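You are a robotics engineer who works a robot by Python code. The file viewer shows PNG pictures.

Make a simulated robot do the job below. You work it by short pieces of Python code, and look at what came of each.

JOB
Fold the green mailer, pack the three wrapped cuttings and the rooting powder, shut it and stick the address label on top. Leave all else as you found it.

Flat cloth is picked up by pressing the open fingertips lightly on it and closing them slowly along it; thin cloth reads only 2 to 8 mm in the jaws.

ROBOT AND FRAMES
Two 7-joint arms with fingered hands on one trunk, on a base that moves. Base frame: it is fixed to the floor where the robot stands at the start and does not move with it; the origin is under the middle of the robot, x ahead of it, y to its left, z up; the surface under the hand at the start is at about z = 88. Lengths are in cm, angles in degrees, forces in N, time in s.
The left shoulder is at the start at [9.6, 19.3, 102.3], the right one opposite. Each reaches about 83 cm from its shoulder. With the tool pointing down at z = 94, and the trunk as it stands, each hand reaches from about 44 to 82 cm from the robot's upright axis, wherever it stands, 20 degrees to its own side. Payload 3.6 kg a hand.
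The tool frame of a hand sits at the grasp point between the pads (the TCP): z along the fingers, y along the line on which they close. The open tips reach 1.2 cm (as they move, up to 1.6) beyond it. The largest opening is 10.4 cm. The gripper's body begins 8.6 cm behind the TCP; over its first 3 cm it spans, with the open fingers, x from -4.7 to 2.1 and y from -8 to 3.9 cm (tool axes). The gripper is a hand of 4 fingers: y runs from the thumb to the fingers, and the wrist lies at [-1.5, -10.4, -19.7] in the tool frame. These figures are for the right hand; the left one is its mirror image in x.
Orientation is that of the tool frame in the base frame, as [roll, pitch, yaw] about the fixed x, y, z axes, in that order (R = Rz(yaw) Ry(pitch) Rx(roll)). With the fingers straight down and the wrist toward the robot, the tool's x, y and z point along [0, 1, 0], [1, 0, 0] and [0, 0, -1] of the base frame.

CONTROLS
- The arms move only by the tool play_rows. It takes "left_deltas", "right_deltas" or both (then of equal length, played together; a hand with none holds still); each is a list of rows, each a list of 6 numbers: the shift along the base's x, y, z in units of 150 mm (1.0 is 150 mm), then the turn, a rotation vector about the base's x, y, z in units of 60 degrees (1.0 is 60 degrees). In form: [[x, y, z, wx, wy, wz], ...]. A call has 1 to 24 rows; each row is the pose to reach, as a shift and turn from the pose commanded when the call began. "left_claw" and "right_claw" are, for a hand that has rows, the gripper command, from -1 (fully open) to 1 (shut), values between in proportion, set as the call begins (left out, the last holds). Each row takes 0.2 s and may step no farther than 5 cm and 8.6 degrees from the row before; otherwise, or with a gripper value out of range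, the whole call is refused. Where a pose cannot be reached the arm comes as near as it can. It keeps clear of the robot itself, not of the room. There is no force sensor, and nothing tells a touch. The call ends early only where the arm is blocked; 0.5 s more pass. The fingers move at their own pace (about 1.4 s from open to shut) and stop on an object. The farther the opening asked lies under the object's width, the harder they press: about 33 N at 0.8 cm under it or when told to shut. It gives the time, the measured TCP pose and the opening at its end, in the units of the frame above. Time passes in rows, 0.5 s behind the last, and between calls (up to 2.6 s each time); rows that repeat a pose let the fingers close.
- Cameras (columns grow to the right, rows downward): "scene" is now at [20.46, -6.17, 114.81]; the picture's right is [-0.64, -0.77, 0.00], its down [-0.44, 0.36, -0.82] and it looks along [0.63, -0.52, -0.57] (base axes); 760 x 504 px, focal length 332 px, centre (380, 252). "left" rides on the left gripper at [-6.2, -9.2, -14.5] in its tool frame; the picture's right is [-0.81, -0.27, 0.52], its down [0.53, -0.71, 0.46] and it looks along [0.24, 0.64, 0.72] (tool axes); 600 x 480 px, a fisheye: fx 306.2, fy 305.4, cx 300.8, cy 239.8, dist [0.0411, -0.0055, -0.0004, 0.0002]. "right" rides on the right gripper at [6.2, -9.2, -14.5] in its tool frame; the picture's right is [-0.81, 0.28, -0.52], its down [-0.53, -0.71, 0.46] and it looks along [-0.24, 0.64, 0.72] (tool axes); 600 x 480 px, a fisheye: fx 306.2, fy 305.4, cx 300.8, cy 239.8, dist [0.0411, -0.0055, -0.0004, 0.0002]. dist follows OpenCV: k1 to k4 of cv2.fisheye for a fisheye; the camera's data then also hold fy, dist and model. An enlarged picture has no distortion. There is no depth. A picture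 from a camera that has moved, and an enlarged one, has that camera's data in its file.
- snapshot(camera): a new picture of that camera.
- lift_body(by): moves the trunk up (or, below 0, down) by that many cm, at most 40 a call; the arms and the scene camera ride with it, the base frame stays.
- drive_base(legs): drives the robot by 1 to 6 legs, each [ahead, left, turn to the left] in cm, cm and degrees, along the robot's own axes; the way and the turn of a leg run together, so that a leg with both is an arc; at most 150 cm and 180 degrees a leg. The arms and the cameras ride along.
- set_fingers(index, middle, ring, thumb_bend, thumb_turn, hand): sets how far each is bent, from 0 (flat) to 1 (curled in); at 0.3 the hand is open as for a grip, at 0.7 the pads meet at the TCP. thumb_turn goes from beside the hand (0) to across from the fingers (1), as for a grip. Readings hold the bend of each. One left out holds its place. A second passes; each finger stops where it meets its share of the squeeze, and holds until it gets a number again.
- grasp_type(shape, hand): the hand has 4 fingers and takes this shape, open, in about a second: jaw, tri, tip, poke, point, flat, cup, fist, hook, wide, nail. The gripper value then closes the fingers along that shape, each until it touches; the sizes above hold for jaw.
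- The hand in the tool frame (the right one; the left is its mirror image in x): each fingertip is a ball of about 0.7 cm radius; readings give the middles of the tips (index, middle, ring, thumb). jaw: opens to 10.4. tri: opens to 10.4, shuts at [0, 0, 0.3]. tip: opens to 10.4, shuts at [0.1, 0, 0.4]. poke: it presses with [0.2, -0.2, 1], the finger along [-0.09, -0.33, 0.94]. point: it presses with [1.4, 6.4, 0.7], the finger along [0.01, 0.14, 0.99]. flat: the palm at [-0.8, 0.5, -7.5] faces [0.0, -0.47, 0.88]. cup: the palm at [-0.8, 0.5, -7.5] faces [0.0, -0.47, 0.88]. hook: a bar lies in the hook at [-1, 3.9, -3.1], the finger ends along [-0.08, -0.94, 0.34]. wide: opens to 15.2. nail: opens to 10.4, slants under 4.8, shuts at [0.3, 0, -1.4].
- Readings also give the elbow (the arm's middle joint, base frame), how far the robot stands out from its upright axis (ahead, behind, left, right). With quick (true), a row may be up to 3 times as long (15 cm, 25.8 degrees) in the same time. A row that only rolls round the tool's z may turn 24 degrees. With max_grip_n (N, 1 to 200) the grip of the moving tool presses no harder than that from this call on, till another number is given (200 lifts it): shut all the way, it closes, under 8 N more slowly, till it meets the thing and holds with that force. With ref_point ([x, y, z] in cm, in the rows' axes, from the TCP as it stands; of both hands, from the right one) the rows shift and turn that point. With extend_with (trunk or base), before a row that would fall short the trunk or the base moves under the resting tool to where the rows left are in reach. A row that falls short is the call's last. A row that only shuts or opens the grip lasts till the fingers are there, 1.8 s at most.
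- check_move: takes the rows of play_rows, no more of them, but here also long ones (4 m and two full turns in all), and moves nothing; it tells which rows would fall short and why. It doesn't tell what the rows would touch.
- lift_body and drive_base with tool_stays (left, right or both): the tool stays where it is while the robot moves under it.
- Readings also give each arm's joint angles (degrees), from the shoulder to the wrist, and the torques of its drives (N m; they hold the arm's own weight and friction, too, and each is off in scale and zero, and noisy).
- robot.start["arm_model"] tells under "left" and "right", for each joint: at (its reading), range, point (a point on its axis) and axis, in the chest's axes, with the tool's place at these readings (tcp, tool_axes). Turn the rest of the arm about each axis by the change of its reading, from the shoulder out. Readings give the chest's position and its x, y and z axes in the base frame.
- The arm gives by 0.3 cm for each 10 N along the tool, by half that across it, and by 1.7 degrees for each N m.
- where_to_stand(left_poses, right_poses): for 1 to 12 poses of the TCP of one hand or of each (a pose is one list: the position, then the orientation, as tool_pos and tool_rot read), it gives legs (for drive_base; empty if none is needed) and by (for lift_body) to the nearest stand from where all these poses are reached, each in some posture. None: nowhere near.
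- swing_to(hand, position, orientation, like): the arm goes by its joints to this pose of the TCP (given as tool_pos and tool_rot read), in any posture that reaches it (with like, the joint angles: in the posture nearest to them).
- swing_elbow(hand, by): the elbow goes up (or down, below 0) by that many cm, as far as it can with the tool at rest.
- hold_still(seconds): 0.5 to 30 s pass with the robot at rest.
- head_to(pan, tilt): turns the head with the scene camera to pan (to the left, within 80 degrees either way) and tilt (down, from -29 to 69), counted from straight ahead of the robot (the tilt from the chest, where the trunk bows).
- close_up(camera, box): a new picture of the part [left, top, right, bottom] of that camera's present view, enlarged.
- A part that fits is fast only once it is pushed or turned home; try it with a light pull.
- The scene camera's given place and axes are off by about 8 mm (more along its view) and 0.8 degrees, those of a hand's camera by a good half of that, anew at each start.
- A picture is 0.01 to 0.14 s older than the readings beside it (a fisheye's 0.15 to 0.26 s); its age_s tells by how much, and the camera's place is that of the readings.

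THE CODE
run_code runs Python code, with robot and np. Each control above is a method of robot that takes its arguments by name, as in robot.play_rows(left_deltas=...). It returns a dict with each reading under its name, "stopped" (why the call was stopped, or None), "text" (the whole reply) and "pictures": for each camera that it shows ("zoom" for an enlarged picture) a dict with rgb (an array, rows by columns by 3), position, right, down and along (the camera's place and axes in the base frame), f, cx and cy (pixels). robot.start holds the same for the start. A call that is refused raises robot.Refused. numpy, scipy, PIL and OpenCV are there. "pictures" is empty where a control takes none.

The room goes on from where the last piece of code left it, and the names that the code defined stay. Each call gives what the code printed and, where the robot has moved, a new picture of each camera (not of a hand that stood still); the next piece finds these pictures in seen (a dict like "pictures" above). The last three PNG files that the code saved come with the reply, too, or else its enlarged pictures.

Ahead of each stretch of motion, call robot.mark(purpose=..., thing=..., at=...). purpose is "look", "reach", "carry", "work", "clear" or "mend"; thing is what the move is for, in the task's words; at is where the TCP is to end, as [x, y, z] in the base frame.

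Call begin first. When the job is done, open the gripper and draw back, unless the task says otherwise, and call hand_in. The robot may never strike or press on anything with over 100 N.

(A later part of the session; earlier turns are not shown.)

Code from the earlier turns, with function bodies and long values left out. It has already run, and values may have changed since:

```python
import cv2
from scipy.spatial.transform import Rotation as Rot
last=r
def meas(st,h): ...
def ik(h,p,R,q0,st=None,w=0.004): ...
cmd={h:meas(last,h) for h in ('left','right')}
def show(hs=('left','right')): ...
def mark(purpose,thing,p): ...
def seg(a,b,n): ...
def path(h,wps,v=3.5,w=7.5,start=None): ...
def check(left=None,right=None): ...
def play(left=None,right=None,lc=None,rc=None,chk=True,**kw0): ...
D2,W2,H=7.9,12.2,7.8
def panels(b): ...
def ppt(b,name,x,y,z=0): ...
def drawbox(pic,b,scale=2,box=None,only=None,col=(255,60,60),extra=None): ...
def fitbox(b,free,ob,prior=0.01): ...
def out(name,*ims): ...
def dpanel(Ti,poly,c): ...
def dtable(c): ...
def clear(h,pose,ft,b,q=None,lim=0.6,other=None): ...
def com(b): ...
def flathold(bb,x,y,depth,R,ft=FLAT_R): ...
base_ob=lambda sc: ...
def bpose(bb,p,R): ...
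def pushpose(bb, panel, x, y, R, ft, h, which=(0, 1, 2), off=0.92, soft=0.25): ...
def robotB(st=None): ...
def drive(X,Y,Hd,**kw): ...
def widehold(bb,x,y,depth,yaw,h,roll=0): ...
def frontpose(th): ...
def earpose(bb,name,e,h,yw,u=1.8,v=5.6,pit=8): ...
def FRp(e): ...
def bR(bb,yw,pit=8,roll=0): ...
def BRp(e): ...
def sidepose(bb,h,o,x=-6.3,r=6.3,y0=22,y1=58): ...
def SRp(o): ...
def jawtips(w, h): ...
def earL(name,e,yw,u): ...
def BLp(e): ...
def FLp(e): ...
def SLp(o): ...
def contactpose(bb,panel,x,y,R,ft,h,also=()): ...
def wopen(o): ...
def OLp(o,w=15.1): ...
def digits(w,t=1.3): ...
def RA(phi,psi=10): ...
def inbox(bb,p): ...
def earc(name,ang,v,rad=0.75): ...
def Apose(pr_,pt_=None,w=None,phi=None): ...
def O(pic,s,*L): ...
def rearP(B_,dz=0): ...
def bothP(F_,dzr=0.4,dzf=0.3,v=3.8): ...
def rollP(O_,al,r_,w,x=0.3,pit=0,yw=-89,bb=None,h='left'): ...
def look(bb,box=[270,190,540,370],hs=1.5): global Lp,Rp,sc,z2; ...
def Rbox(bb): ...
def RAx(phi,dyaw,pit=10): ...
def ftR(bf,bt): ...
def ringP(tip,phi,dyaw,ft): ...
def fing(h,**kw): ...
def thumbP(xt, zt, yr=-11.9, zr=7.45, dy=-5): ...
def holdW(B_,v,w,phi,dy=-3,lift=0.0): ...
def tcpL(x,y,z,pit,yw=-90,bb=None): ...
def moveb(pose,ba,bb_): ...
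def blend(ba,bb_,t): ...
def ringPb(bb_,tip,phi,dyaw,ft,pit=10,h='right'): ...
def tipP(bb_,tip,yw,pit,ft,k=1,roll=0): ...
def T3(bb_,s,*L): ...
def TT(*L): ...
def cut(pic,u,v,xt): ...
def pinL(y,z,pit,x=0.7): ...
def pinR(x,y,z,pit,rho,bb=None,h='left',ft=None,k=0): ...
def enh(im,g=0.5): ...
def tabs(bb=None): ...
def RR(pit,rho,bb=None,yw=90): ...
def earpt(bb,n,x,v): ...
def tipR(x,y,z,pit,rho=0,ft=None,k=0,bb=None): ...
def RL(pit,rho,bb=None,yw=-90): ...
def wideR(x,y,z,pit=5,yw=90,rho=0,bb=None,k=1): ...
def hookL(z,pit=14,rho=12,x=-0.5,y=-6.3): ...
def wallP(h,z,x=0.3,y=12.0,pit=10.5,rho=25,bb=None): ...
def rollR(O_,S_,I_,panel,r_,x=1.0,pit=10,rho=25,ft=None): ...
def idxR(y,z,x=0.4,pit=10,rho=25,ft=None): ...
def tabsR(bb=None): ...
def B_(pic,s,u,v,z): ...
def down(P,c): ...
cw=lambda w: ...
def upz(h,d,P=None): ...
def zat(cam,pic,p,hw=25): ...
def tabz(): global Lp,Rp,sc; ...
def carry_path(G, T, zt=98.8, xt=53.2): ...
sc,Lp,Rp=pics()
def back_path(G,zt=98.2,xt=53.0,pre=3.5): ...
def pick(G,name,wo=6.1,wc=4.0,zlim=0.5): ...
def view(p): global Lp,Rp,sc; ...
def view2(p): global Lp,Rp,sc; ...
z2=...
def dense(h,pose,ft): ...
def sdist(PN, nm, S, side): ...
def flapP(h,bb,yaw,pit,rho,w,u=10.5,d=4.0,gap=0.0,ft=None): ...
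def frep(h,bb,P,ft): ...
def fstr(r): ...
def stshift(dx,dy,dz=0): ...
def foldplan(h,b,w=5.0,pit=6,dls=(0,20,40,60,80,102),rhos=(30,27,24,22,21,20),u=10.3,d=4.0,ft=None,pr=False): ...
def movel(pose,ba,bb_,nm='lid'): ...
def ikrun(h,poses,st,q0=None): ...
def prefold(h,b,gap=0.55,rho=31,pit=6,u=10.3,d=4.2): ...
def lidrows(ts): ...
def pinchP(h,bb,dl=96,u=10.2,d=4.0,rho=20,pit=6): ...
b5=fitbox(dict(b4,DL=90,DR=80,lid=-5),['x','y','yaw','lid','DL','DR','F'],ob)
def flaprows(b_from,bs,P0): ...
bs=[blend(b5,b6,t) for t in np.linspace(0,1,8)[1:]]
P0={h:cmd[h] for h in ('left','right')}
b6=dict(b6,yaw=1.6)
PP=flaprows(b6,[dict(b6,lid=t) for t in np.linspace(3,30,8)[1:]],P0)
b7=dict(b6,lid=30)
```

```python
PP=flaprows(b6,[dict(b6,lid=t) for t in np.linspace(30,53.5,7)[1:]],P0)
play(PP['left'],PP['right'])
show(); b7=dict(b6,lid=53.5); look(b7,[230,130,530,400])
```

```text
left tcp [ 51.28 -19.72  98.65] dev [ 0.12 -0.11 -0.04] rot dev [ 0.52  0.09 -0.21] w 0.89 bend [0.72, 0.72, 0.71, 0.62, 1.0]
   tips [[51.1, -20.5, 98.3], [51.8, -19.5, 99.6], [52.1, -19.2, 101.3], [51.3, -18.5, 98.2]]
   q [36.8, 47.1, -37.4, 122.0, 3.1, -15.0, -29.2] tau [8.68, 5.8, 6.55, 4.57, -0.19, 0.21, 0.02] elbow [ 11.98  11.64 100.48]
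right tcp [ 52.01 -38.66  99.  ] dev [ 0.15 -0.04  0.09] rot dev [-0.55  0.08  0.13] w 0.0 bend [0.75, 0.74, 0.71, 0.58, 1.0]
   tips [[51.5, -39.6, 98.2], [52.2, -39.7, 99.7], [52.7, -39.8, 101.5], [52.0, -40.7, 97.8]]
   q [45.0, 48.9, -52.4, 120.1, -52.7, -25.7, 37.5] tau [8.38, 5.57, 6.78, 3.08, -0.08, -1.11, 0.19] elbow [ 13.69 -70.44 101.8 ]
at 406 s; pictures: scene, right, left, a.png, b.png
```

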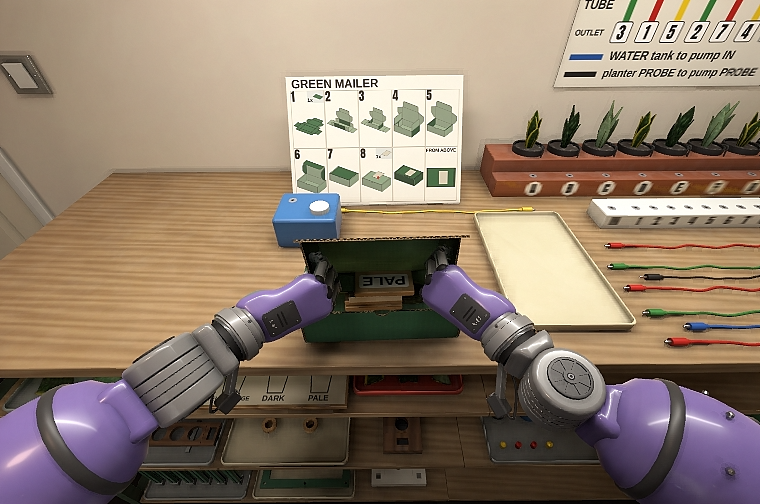

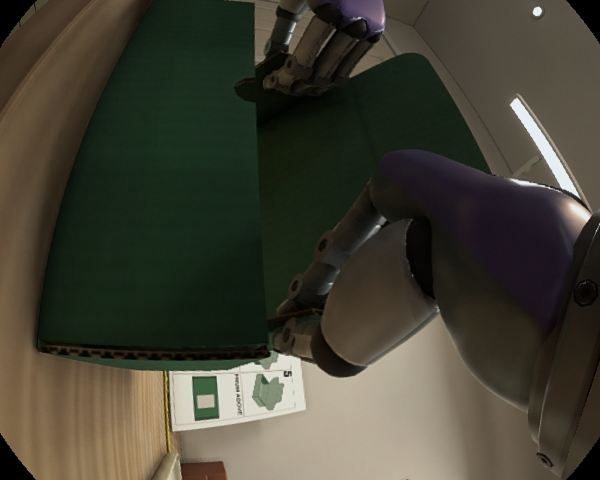

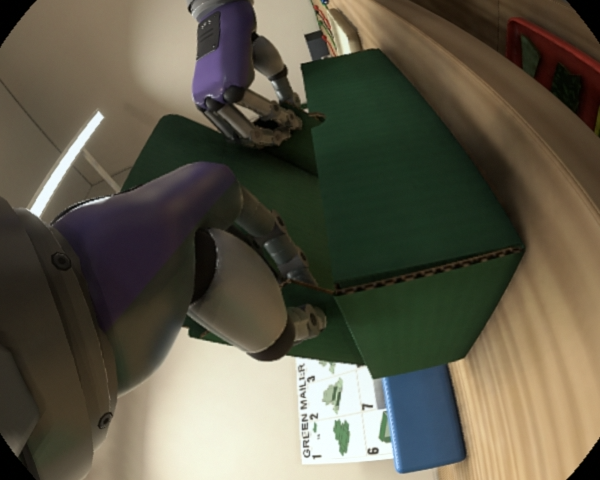

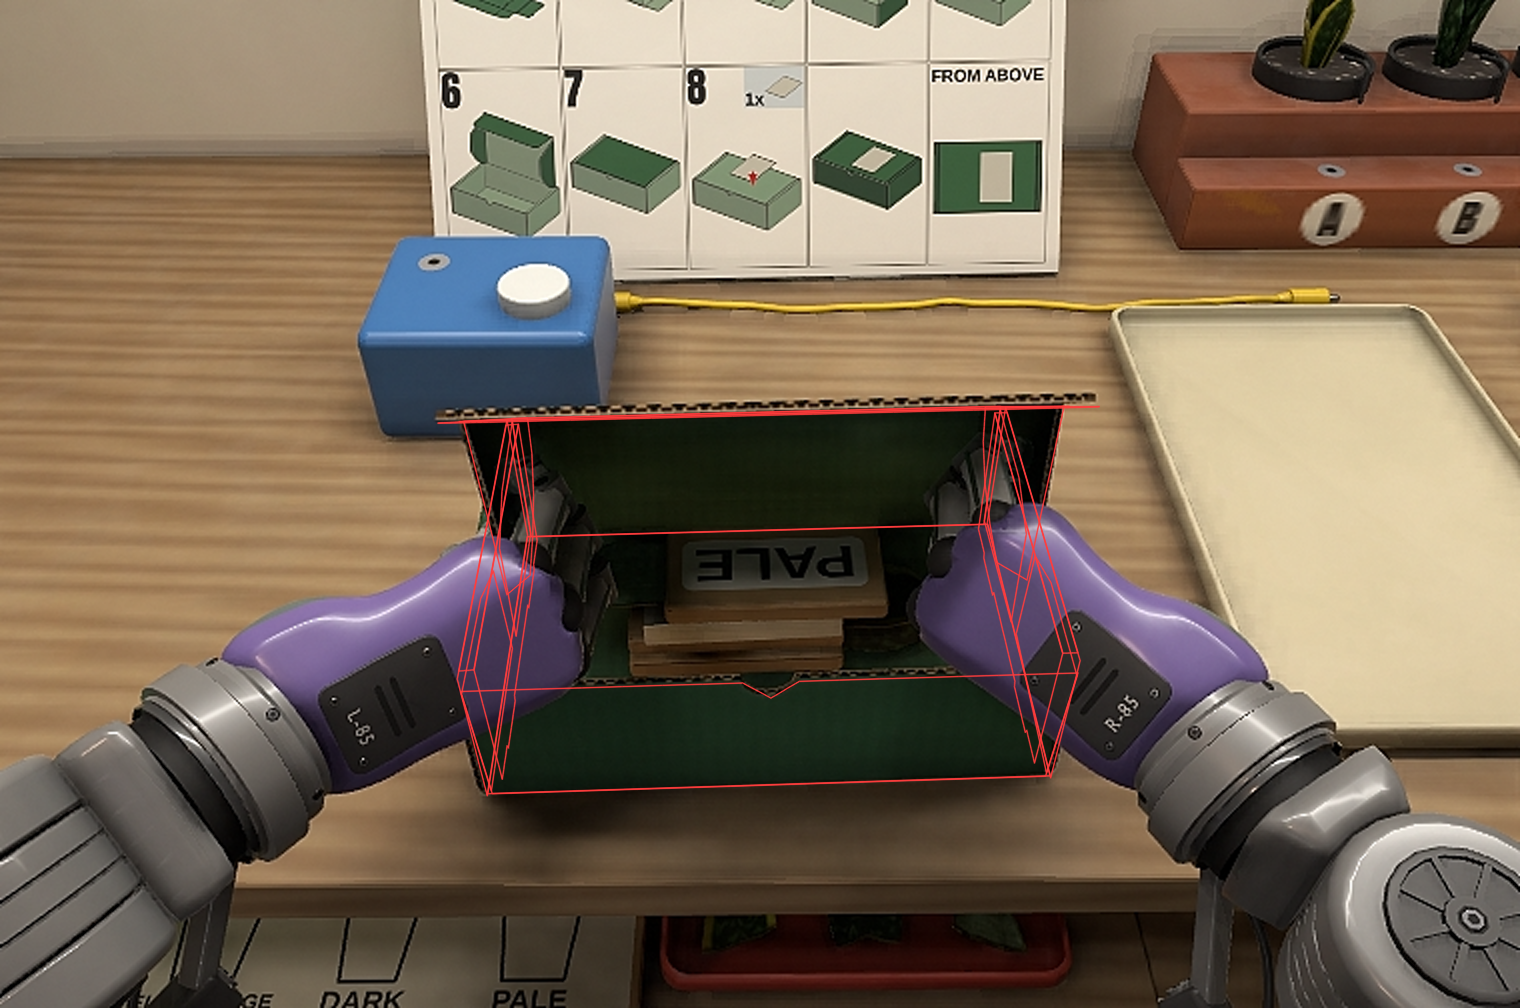

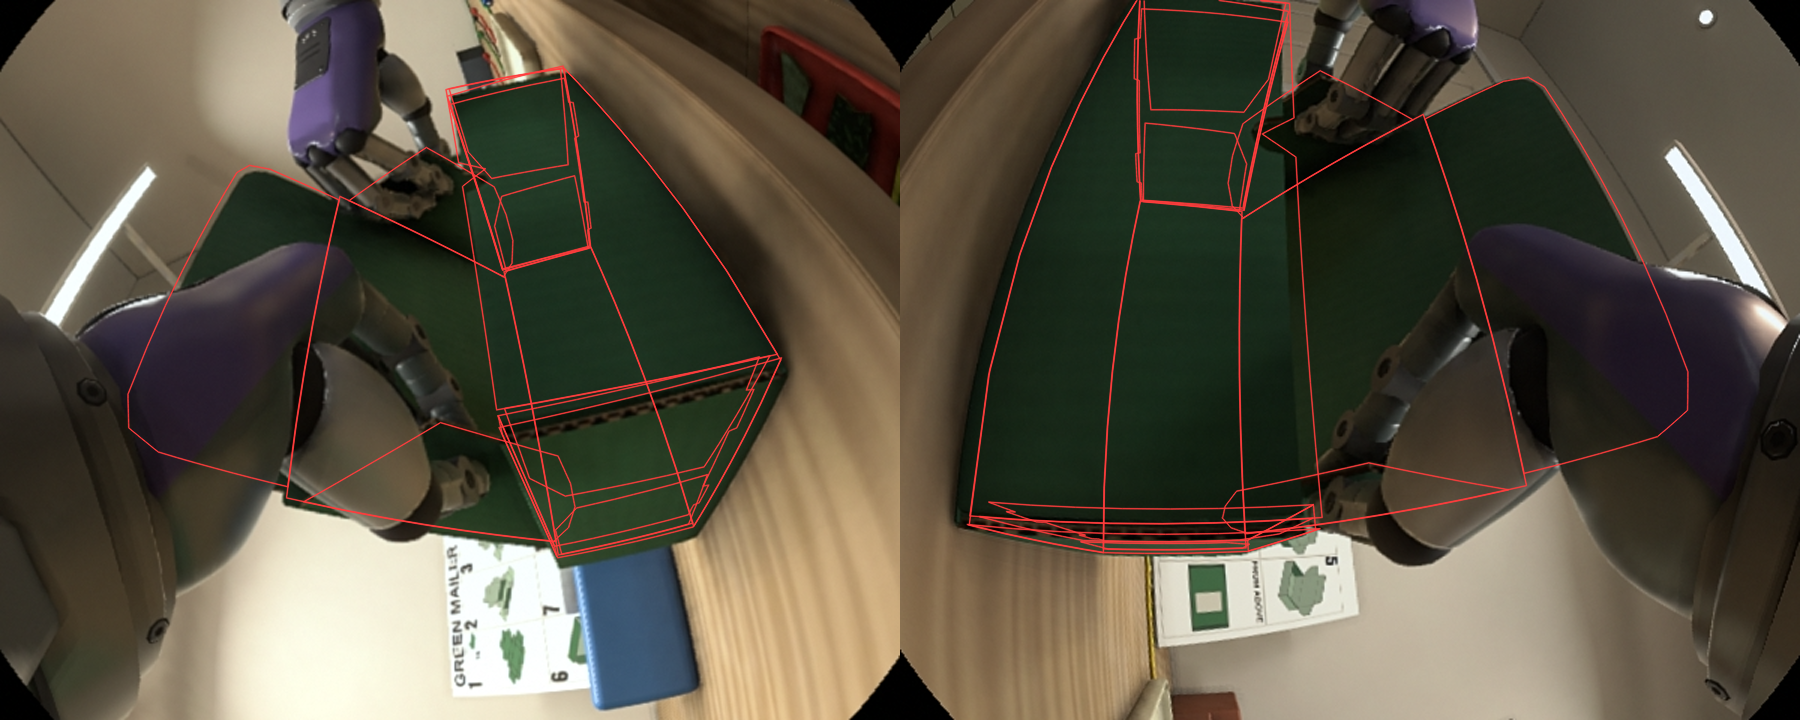

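```python
b7=dict(b7,x=54.4,y=-29.35,lid=53,DL=89,DR=89)
def allclr(h,X,ft,bb,names=('lid','tuck','DL','DR','F','SL','SR','OL','OR','B')):
    D=dense(h,X,ft); PN=panels(bb); o=[]
    for n in names:
        Ti=np.linalg.inv(PN[n][0]); m=min((dpanel(Ti,PN[n][1],c)[0]-r,s_) for s_,c,r in D)
        if m[0]<1.5: o.append('%s:%s %.1f'%(n,m[1],m[0]))
    m=min((dtable(c)-r,s_) for s_,c,r in D)
    if m[0]<2: o.append('TABLE:%s %.1f'%(m[1],m[0]))
    return o
ax=panels(b7)['lid'][0][:3,0]
REL={}
for h in ('left','right'):
    s=1 if h=='left' else -1; p,R=cmd[h]
    if h=='right': R1=Rot.from_rotvec(ax*np.radians(12)).as_matrix()@R; p1=p+[0,-1.1,0.1]
    else: R1=R; p1=p+[0,0.3,0]
    p2=p1-R1[:,2]*4.5; p3=p2+np.array([-2.0,s*3.0,1.2])
    REL[h]=[(p1,R1),(p2,R1),(p3,R1)]
    q=np.array(last[h+'_joint angles'],float)
    for X in path(h,[(p1,R1,0.5),(p2,R1,1.5),(p3,R1,2.0)],w=5):
        q,e=ik(h,X[0],X[1],q); print(h,np.round(X[0],1),np.round(q).astype(int),'e%.1f'%e,allclr(h,X,jawtips(4.2,h),b7))
```

```text
left [ 51.2 -19.3  98.7] [ 36  48 -36 122   3 -14 -29] e0.0 ['lid:f2_100 1.3', 'DL:th_100 0.6', 'SL:th_100 1.0', 'OL:th_100 1.1']
left [ 49.7 -19.3  99. ] [ 33  48 -34 125   2 -15 -29] e0.0 ['DL:th_100 0.7', 'SL:th_100 1.4']
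left [ 48.2 -19.2  99.4] [ 30  49 -32 128   1 -16 -28] e0.0 ['DL:th_100 0.8']
left [ 46.8 -19.1  99.7] [ 26  50 -31 131   0 -17 -28] e0.0 ['DL:th_100 1.4']
left [ 45.8 -17.6 100.3] [ 22  53 -27 133   0 -15 -27] e0.0 []
left [ 44.8 -16.1 100.9] [ 18  56 -22 135   1 -13 -25] e0.0 []
right [ 51.9 -39.   98.9] [ 46  51 -53 120 -52 -23  37] e0.0 ['lid:f2_75 0.4', 'tuck:f2_58 0.7', 'DR:th_100 -0.2', 'F:th_33 0.9', 'SR:th_75 0.5', 'OR:th_75 0.6']
right [ 51.9 -39.4  99. ] [ 48  54 -54 120 -51 -20  36] e0.0 ['lid:f2_75 0.6', 'tuck:f2_58 0.9', 'DR:th_100 0.3', 'F:th_33 1.4', 'SR:th_91 0.9', 'OR:th_83 1.0']
right [ 51.9 -39.7  99. ] [ 51  56 -56 120 -49 -17  35] e0.0 ['lid:f2_100 0.7', 'tuck:f2_58 1.1', 'DR:th_100 0.7', 'SR:th_100 1.2', 'OR:th_100 1.3']
right [ 50.4 -39.8  99.4] [ 49  58 -56 123 -49 -18  35] e0.0 ['lid:f2_100 1.4', 'tuck:f2_75 1.4', 'DR:th_100 0.7', 'SR:th_100 1.5']
right [ 48.9 -39.9  99.7] [ 48  60 -56 126 -49 -20  34] e0.0 ['DR:th_100 0.8']
right [ 47.5 -40.  100.1] [ 46  61 -56 129 -50 -22  34] e0.0 ['DR:th_100 1.4']
right [ 46.5 -41.5 100.7] [ 43  65 -52 131 -53 -21  39] e0.0 []
right [ 45.5 -43.  101.3] [ 38  69 -49 133 -58 -21  45] e0.0 []
at 406 s; pictures: none, as the robot has not moved
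```

```python
mark('clear','dust flaps of the green mailer',REL['right'][2][0])
PP={h:seg(cmd[h],REL[h][0],4)+[REL[h][0]] for h in REL}
play(PP['left'],PP['right'],lc=cw(4.4),rc=cw(4.2),max_grip_n=200)
print(last['left_grip_width'],last['right_grip_width'])
if min(last['left_grip_width'],last['right_grip_width'])>3:
    PP={h:path(h,[REL[h][1]+(1.5,),REL[h][2]+(2.0,)]) for h in REL}
    play(PP['left'],PP['right'])
show(); look(b7,[230,130,530,400])
```

```text
4.57 4.43
left tcp [ 44.95 -16.33 100.99] dev [ 0.16 -0.2   0.05] rot dev [0.03 0.18 0.04] w 4.45 bend [0.53, 0.53, 0.53, 0.52, 1.0]
   tips [[45.3, -19.3, 101.0], [45.7, -18.9, 102.6], [45.8, -18.6, 104.3], [45.2, -13.4, 100.2]]
   q [18.5, 55.3, -22.9, 135.5, 0.2, -14.5, -24.9] tau [5.52, 5.91, 4.87, 5.05, -0.16, 0.58, -0.11] elbow [  5.24  14.9  103.09]
right tcp [ 45.72 -43.13 101.16] dev [ 0.23 -0.17 -0.1 ] rot dev [ 0.22 -0.03 -0.32] w 4.33 bend [0.54, 0.54, 0.54, 0.53, 1.0]
   tips [[46.1, -40.2, 101.4], [46.4, -40.8, 103.0], [46.4, -41.4, 104.5], [46.0, -45.9, 100.2]]
   q [35.7, 68.2, -45.2, 132.8, -57.6, -19.5, 44.2] tau [6.58, 7.45, 6.33, 4.33, -0.23, -0.44, 0.02] elbow [  8.76 -76.86 109.01]
at 409 s; pictures: scene, right, left, a.png, b.png
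```

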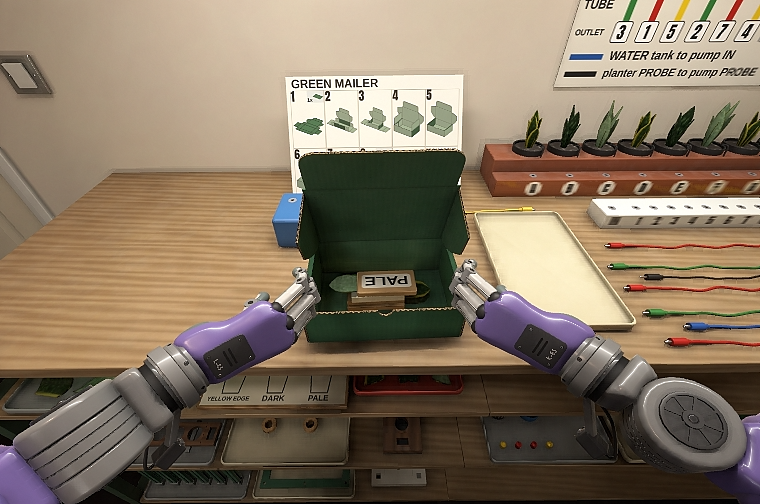

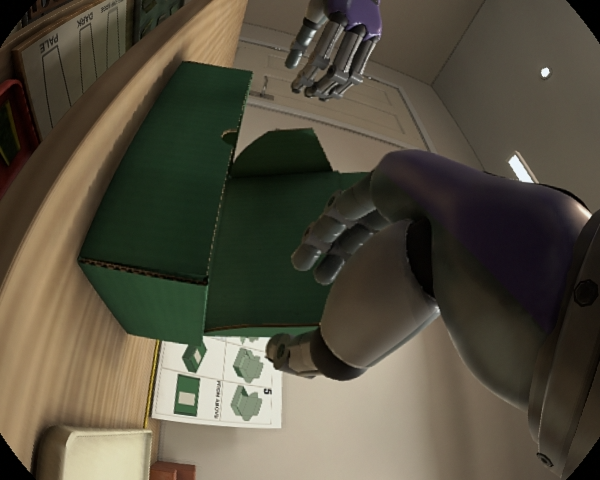

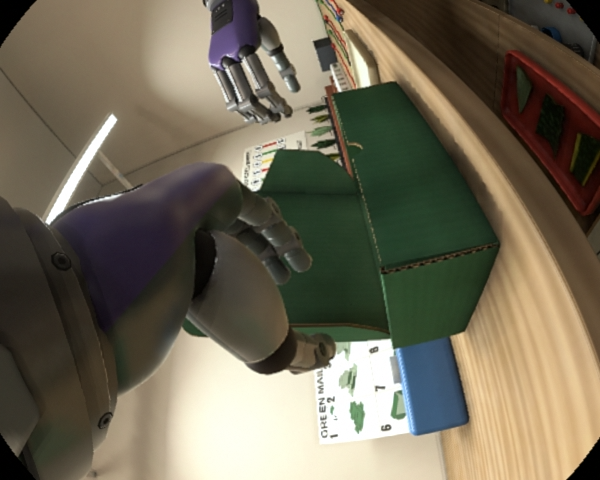

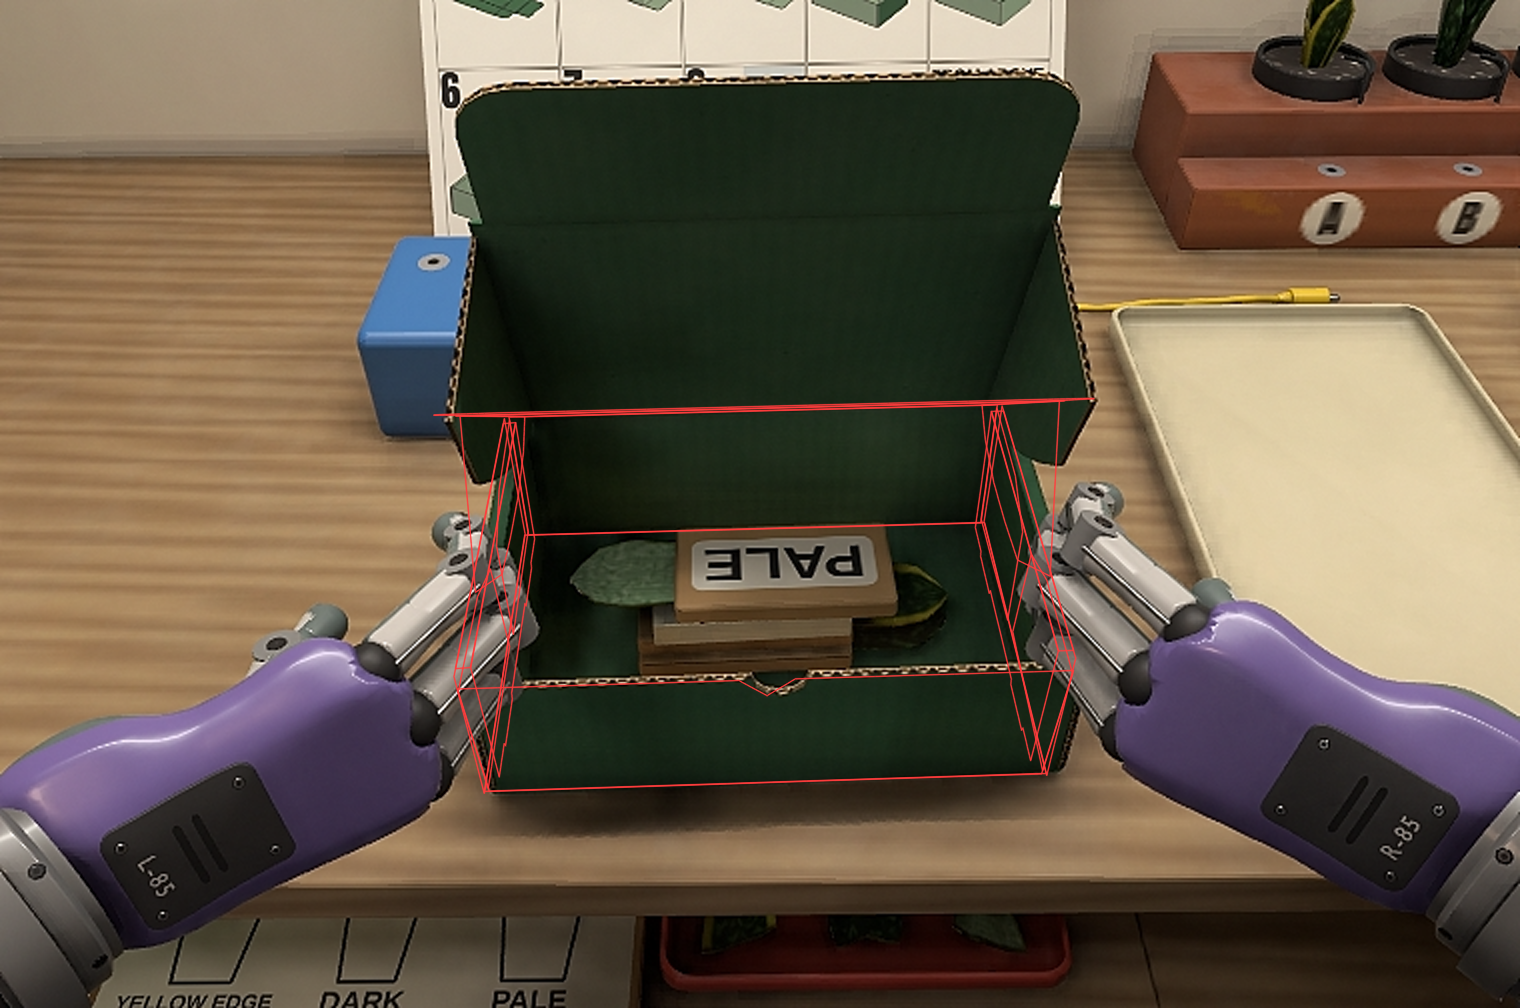

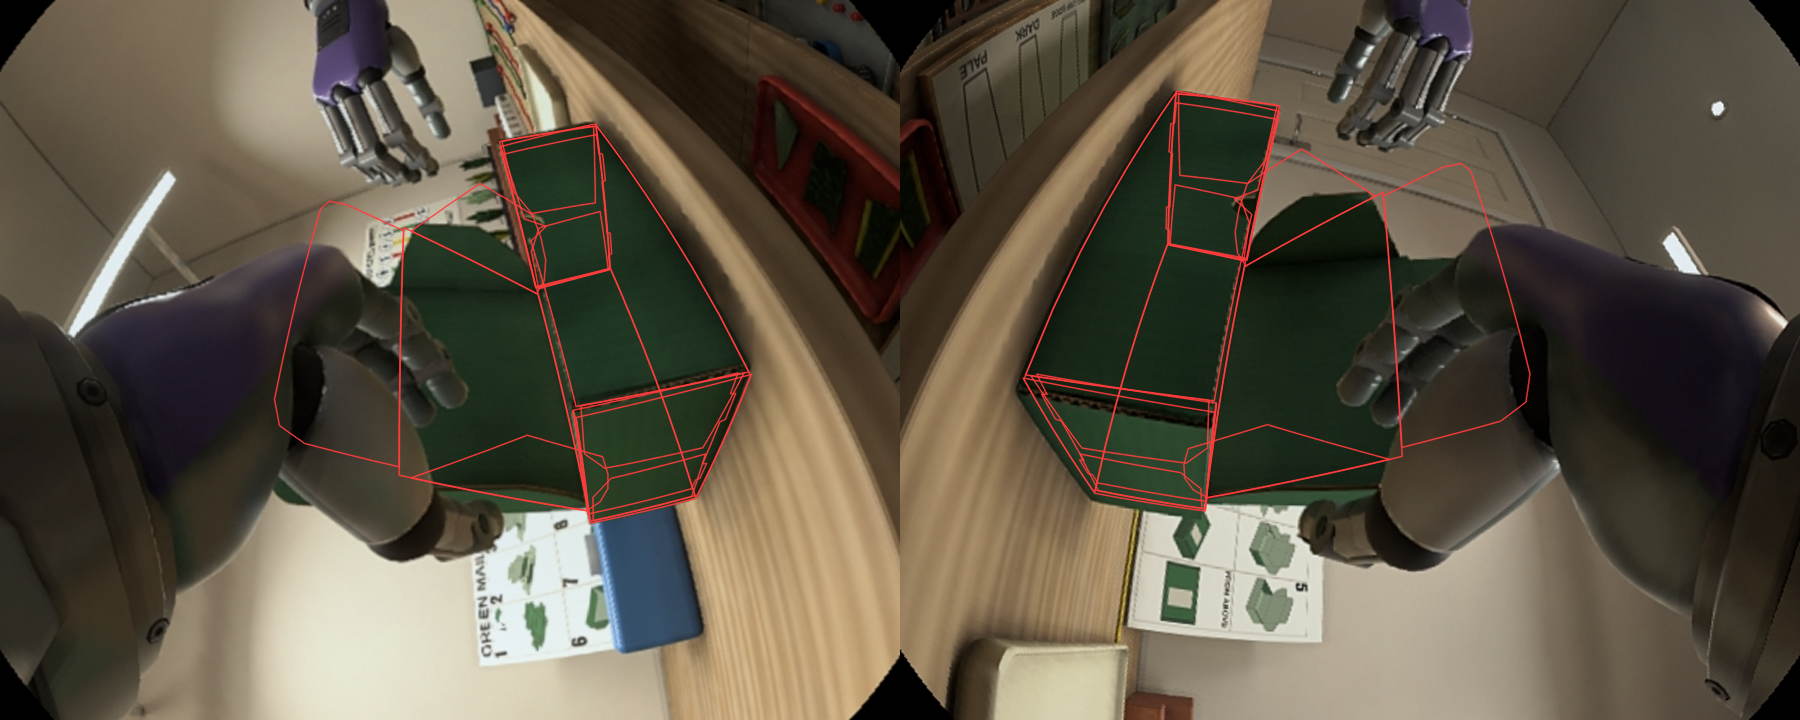

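```python
ob=O(z2,2,('F',-H+1.1,0,779,692),('base',-7.9,12,493,793),('base',-7.9,-12,1058,770),('lid',15.35,11.2,471,223),('lid',15.35,-11.2,1058,208),('DL',12.3,6.9,450,418),('DR',12.3,-6.9,1093,400),('DL',6.7,6.9,476,481),('DR',6.7,-6.9,1062,461),('tuck',7.3,0,768,81))
ob+=O(Lp,1,('F',-H,12,383,271),('base',-7.9,12,498,243),('F',-H,-12,335,94),('DR',12.3,-6.9,279,150),('DR',6.7,-6.9,322,152),('base',7.9,12.2,464,331))
ob+=O(Rp,1,('F',-H,-12,208,281),('base',-7.9,-12,80,261),('F',-H,12,252,71),('DL',12.3,6.9,312,128),('DL',6.7,6.9,271,130),('base',7.9,-12.2,128,333))
b8=fitbox(dict(b7,lid=26,DL=80,DR=80),['x','y','yaw','lid','DL','DR','F'],ob)
za=zat('scene',sc,ppt(b8,'DL',1.5,2.5),22); zb=zat('scene',sc,ppt(b8,'DR',1.5,-2.5),22)
out('a.png',cv2.resize(enh(za['rgb']),None,fx=1.3,fy=1.3),cv2.resize(enh(zb['rgb']),None,fx=1.3,fy=1.3))
za=zat('left',Lp,ppt(b8,'DL',1.5,2.5),30); zb=zat('right',Rp,ppt(b8,'DR',1.5,-2.5),30)
out('b.png',cv2.resize(enh(za['rgb']),None,fx=1.5,fy=1.5),cv2.resize(enh(zb['rgb']),None,fx=1.5,fy=1.5))
out('c.png',drawbox(z2,b8,2))
```

```text
{'x': 54.59, 'y': -29.75, 'yaw': 2.4, 'lid': 24.87, 'DL': 81.3, 'DR': 80.8, 'F': 86.29} res [1.1 2.1 2.3 0.5 0.8 1.3 0.3 0.9 1.  1.  7.  3.2 3.1 0.6 1.7 2.6 2.6 2.6 2.4 0.6 4.6 2.1]
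at 409 s; pictures: a.png, b.png, c.png
```

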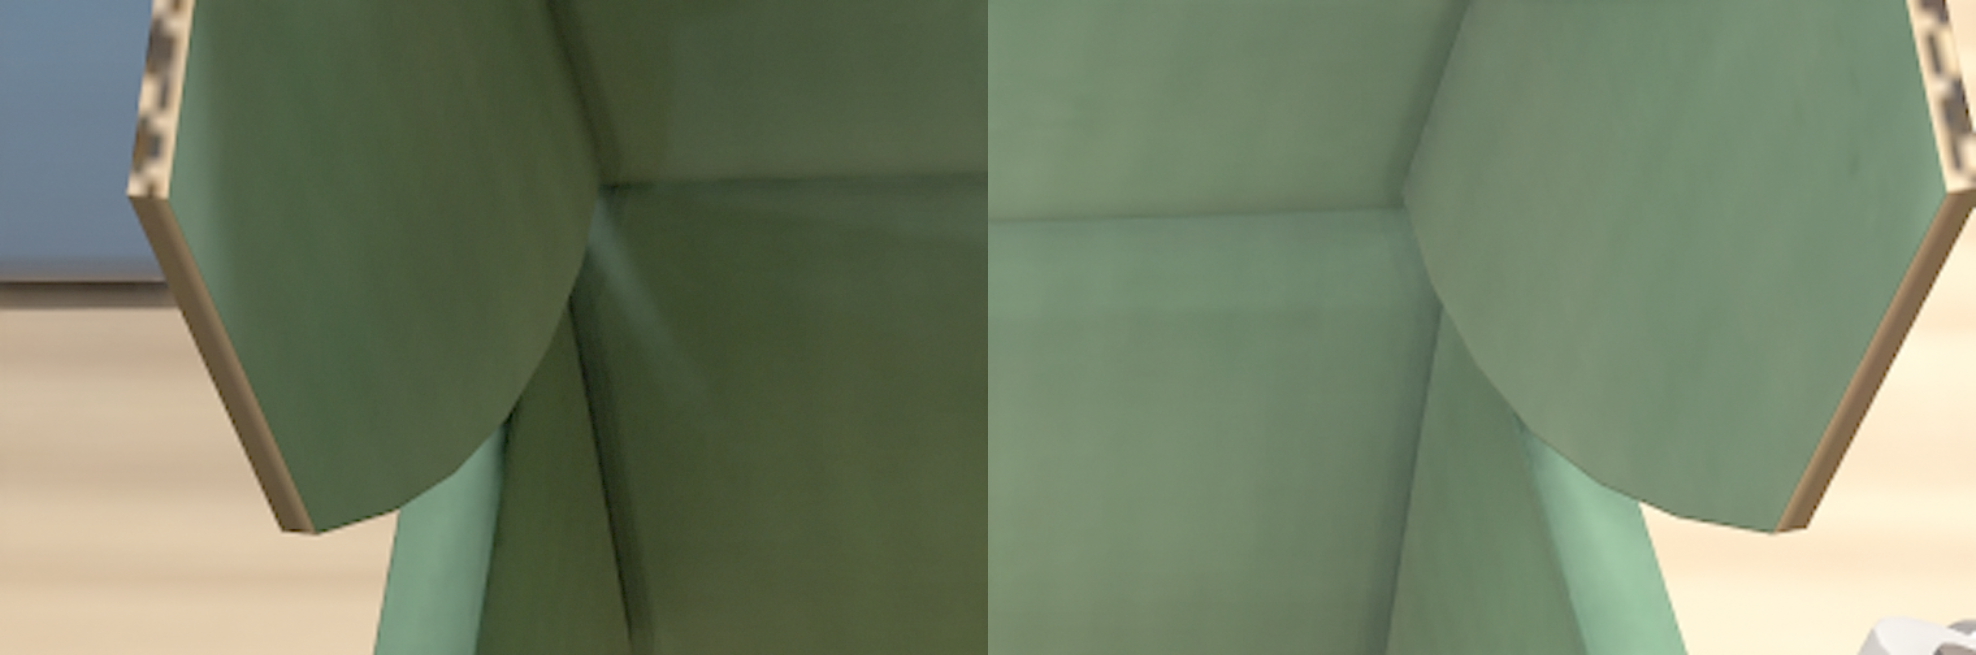

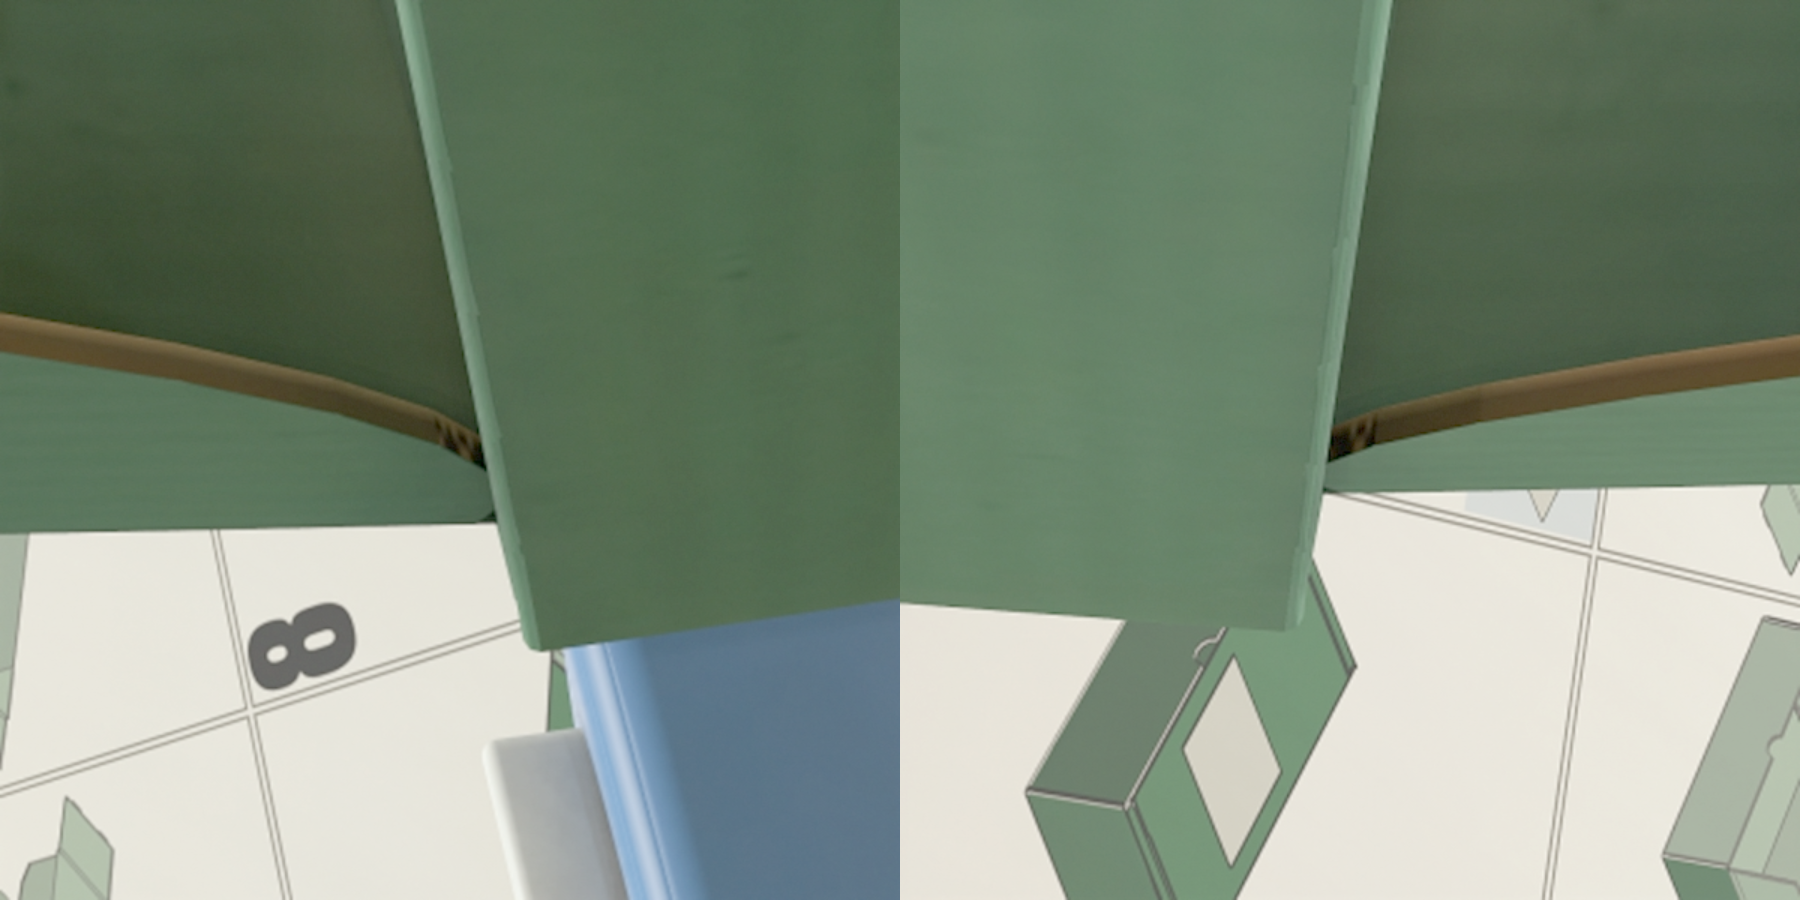

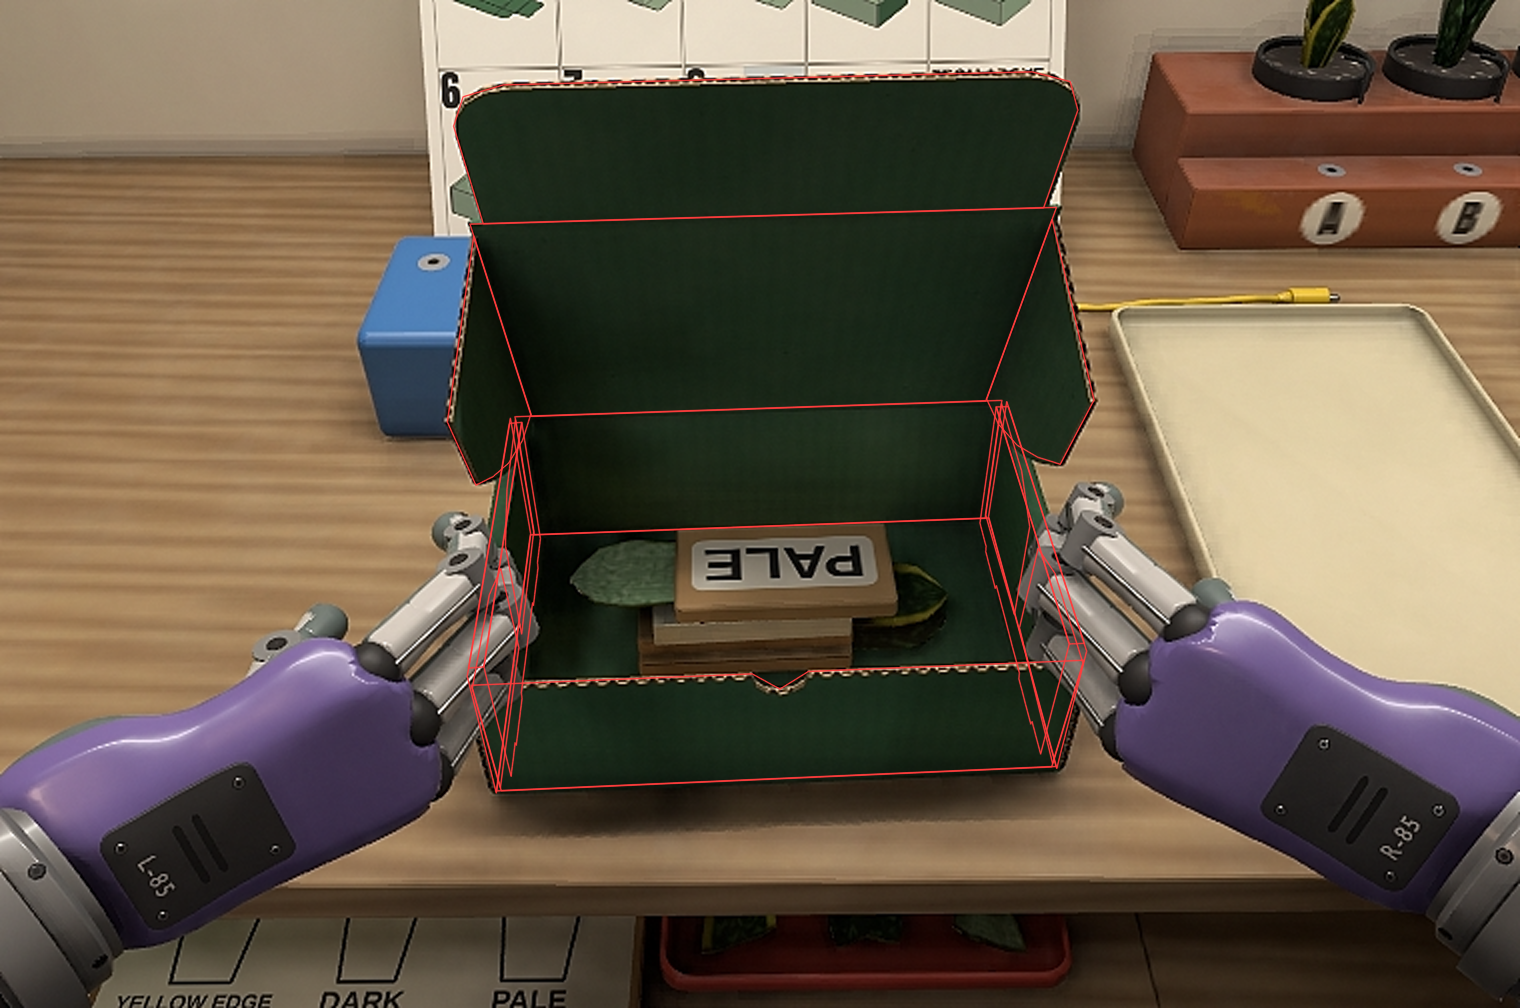

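```python
def lidP(bb,u,y=1.5,pit=28,rho=10,gap=0.0,ft=None,h='left'):
    ft=jawtips(0.0,h) if ft is None else np.array(ft); R=RL(pit,rho,bb); PN=panels(bb); n=PN['lid'][0][:3,2]
    p=ppt(bb,'lid',u,y,-1.0)-R@(ft[0]+ft[3])/2
    for it in range(8):
        g=sdist(PN,'lid',[x for x in dense(h,(p,R),ft) if x[0].endswith(('100','91','83','75'))],-1)[0]-gap
        if abs(g)<0.01: break
        p=p+n*g
    return p,R
def grooveP(bb,rho,y=1.0,pit=-4,w=10.5,back=0.0,ft=None,slide=0.0):
    ft=jawtips(w,'right') if ft is None else np.array(ft); R=RR(pit,rho,bb); T=panels(bb)['tuck'][0]
    d=T[:3,:3].T@(R@(ft[0]-ft[1]))      # index relative to middle, tuck frame
    nM=-1.0; nI=nM+d[2]; dn=max(0,-0.25-nI,nI); rI=7.3+np.sqrt(max(0.75**2-dn**2,0.3**2))
    M=np.array([rI-d[0]-slide,y,nM]); p=(T@np.r_[M,1])[:3]-R@ft[1]
    return p-R[:,2]*back,R
b8=dict(b8,F=86.5)
bL=lambda th,ph=0,b=None: dict(b8 if b is None else b,lid=th+2,tuck=ph,DL=min(89,81+max(0,th-23)*.4),DR=min(89,81+max(0,th-23)*.4))
Lw=[(np.array([50,-9.0,104.]),RL(15,45,b8)),(np.array([61.5,-11,106.5]),RL(26,12,b8)),lidP(bL(23),9.5,gap=1.6),lidP(bL(23),9.0,gap=0.1)]
PL=path('left',Lw,v=3.0,w=8)
q=np.array(last['left_joint angles'],float)
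for X in PL:
    q,e=ik('left',X[0],X[1],q); print('L',np.round(X[0],1),np.round(q).astype(int),'e%.1f'%e,allclr('left',X,jawtips(0,'left'),b8),[c for c in clear('left',X,jawtips(0,'left'),b8,q,3) if 'bulb' in c or 'fore' in c])
for th,u in ((30,7.2),(38,5.9),(45,5),(55,5),(68,5),(80,5.3),(88,5.5)):
    X=lidP(bL(th),u); q,e=ik('left',X[0],X[1],q); print('L',th,np.round(X[0],1),np.round(q).astype(int),'e%.1f'%e,allclr('left',X,jawtips(0,'left'),bL(th)))
q=np.array([95,45,-70,110,85,-60,-20.])
for th,ph,rho in ((45,0,8),(46,20,16),(47,40,28),(47,60,42),(47,80,55),(47,100,62),(50,112,75)):
    X=grooveP(bL(th,ph),rho)
    for _ in range(2): q,e=ik('right',X[0],X[1],q)
    print('R',th,ph,np.round(X[0],1),np.round(q).astype(int),'e%.1f'%e,allclr('right',X,jawtips(10.5,'right'),bL(th,ph)))
```

```text
L [ 45.8 -14.7 101.6] [ 28  67 -28 134  11 -12 -21] e0.0 [] []
L [ 46.9 -13.3 102.2] [ 50  77 -47 130  29  -7 -25] e0.0 [] []
L [ 47.9 -11.9 102.8] [ 48  75 -37 125  92 -17 -81] e0.0 [] []
L [ 49.  -10.4 103.4] [ 50  72 -31 119 105 -31 -90] e0.0 [] []
L [ 50.  -9. 104.] [ 55  68 -29 112 109 -45 -91] e0.0 [] []
L [ 52.3  -9.4 104.5] [ 63  60 -30 102 109 -57 -87] e0.0 [] []
L [ 54.6  -9.8 105. ] [ 70  52 -31  91 109 -66 -85] e0.0 [] []
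L [ 56.9 -10.2 105.5] [ 77  46 -33  79 109 -74 -84] e0.0 [] []
L [ 59.2 -10.6 106. ] [ 85  39 -36  64 111 -81 -85] e0.0 [] []
L [ 61.5 -11.  106.5] [ 95  32 -42  42 113 -88 -89] e0.0 [] []
L [ 61.5 -13.8 106.4] [ 94  31 -42  46 113 -85 -86] e0.0 [] []
L [ 61.6 -16.6 106.4] [ 93  29 -42  49 112 -82 -83] e0.0 [] []
L [ 61.6 -19.4 106.3] [ 93  27 -42  51 111 -80 -80] e0.0 [] []
L [ 61.7 -22.2 106.3] [ 92  24 -42  52 109 -78 -78] e0.0 [] []
L [ 61.7 -25.  106.2] [ 92  21 -42  53 107 -76 -76] e0.0 [] []
L [ 61.8 -27.8 106.2] [ 92  18 -42  53 106 -74 -75] e0.0 [] []
L [ 60.6 -27.8 105.1] [ 89  20 -41  58 105 -73 -73] e0.0 ['lid:f0_100 0.1', 'tuck:th_0 0.3'] []
L 30 [ 60.3 -27.8 103.2] [ 86  20 -41  59 104 -72 -74] e0.0 ['lid:f0_100 0.0']
L 38 [ 60.1 -27.9 101.7] [ 85  20 -40  59 103 -72 -76] e0.0 ['lid:f0_100 0.0']
L 45 [ 60.1 -27.9 100.6] [ 84  20 -40  58 103 -72 -77] e0.0 ['lid:f0_100 0.0']
L 55 [ 59.4 -27.9 100.1] [ 82  20 -40  61 102 -71 -76] e0.0 ['lid:th_100 0.0']
L 68 [ 58.7 -27.9  99.3] [ 80  21 -39  63 102 -70 -75] e0.0 ['lid:th_100 0.0']
L 80 [ 57.9 -27.9  98.4] [ 78  22 -39  66 101 -70 -75] e0.0 ['lid:th_100 0.0']
L 88 [ 57.5 -28.   97.8] [ 76  22 -39  67 101 -69 -75] e0.0 ['lid:th_100 0.0']
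R 45 0 [ 46.7 -35.  113. ] [115  39 -70  99 105 -78 -34] e0.0 ['tuck:f0_100 0.0']
R 46 20 [ 44.9 -35.1 110.7] [113  45 -72 112  97 -70 -30] e0.0 ['tuck:f0_100 0.0']
R 47 40 [ 43.9 -35.1 107.9] [107  50 -73 126  80 -62 -24] e0.0 ['tuck:f0_100 0.0']
R 47 60 [ 43.9 -35.1 105.3] [ 98  54 -74 136  55 -57 -18] e0.0 ['tuck:f0_100 0.0']
R 47 80 [ 44.8 -35.1 103. ] [ 86  55 -74 139  29 -52 -15] e0.0 ['tuck:f0_100 0.0']
R 47 100 [ 46.5 -35.  101.4] [ 78  55 -74 137  15 -48 -15] e0.0 ['tuck:f0_100 0.1']
R 50 112 [ 47.5 -35.   99.7] [ 64  53 -70 133 -12 -40 -12] e0.0 ['tuck:f0_100 0.1', 'DR:th_100 1.4']
at 409 s; pictures: none, as the robot has not moved
```

```python
Lw=[(np.array([50,-9.5,104.]),RL(15,45,b8)),(np.array([60.5,-11.5,106.]),RL(26,10,b8)),(np.array([62.3,-16,106.]),RL(28,4,b8)),lidP(bL(23),9.2,gap=1.2,rho=3)]
PL=path('left',Lw,v=3.0,w=8)
Rh=grooveP(bL(45),10,back=4.5)
PR=path('right',[(np.array([42.5,-40,109.]),RR(0,45,b8,yw=84)),Rh],v=1.6,w=5)
for h,P,w_ in (('left',PL,1.0),('right',PR,10.5)):
    q=np.array(last[h+'_joint angles'],float)
    for X in P[2:]:
        q,e=ik(h,X[0],X[1],q); c=allclr(h,X,jawtips(w_,h),b8)
        if c or e>0.1: print(h,np.round(X[0],1),'e%.1f'%e,c)
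print(len(PL),len(PR),allclr('left',lidP(bL(23),8.6,rho=3),jawtips(0,'left'),b8))
if check(PL+[lidP(bL(23),8.6,rho=3),lidP(bL(45),5,rho=8)],PR):
    mark('reach','lid and tuck flap of the green mailer',Rh[0])
    play(PL,PR,lc=cw(0.0),rc=cw(10.5))
    show(); look(b8,[230,110,530,380])
```

```text
left [ 61.5 -27.8 105.7] e0.0 ['lid:f0_100 1.3']
16 15 ['lid:f0_100 0.0', 'tuck:th_0 1.0']
left tcp [ 61.46 -27.85 105.74] dev [-0.06 -0.06  0.04] rot dev [0.09 0.2  0.01] w 0.01 bend [0.71, 0.72, 0.71, 0.74, 1.0]
   tips [[60.9, -28.3, 105.4], [62.5, -28.1, 105.6], [64.3, -28.1, 106.0], [61.6, -27.8, 105.7]]
   q [94.3, 15.6, -42.0, 45.1, 106.1, -78.6, -72.2] tau [20.45, 0.77, 4.26, 4.38, 0.93, 0.18, -0.16] elbow [ 33.64  -3.43 113.52]
right tcp [ 46.08 -34.69 117.39] dev [ 0.17  0.05 -0.03] rot dev [ 0.  -0.1  0. ] w 10.68 bend [0.3, 0.3, 0.3, 0.34, 0.97]
   tips [[45.4, -28.8, 116.7], [47.1, -28.8, 116.8], [48.8, -28.5, 117.5], [46.3, -40.7, 117.7]]
   q [122.8, 39.1, -73.0, 98.3, 109.7, -78.1, -32.3] tau [14.98, -0.13, 7.77, -0.71, 0.16, 0.64, 0.05] elbow [ 29.58 -66.13 126.71]
at 414 s; pictures: scene, right, left, a.png, b.png
```

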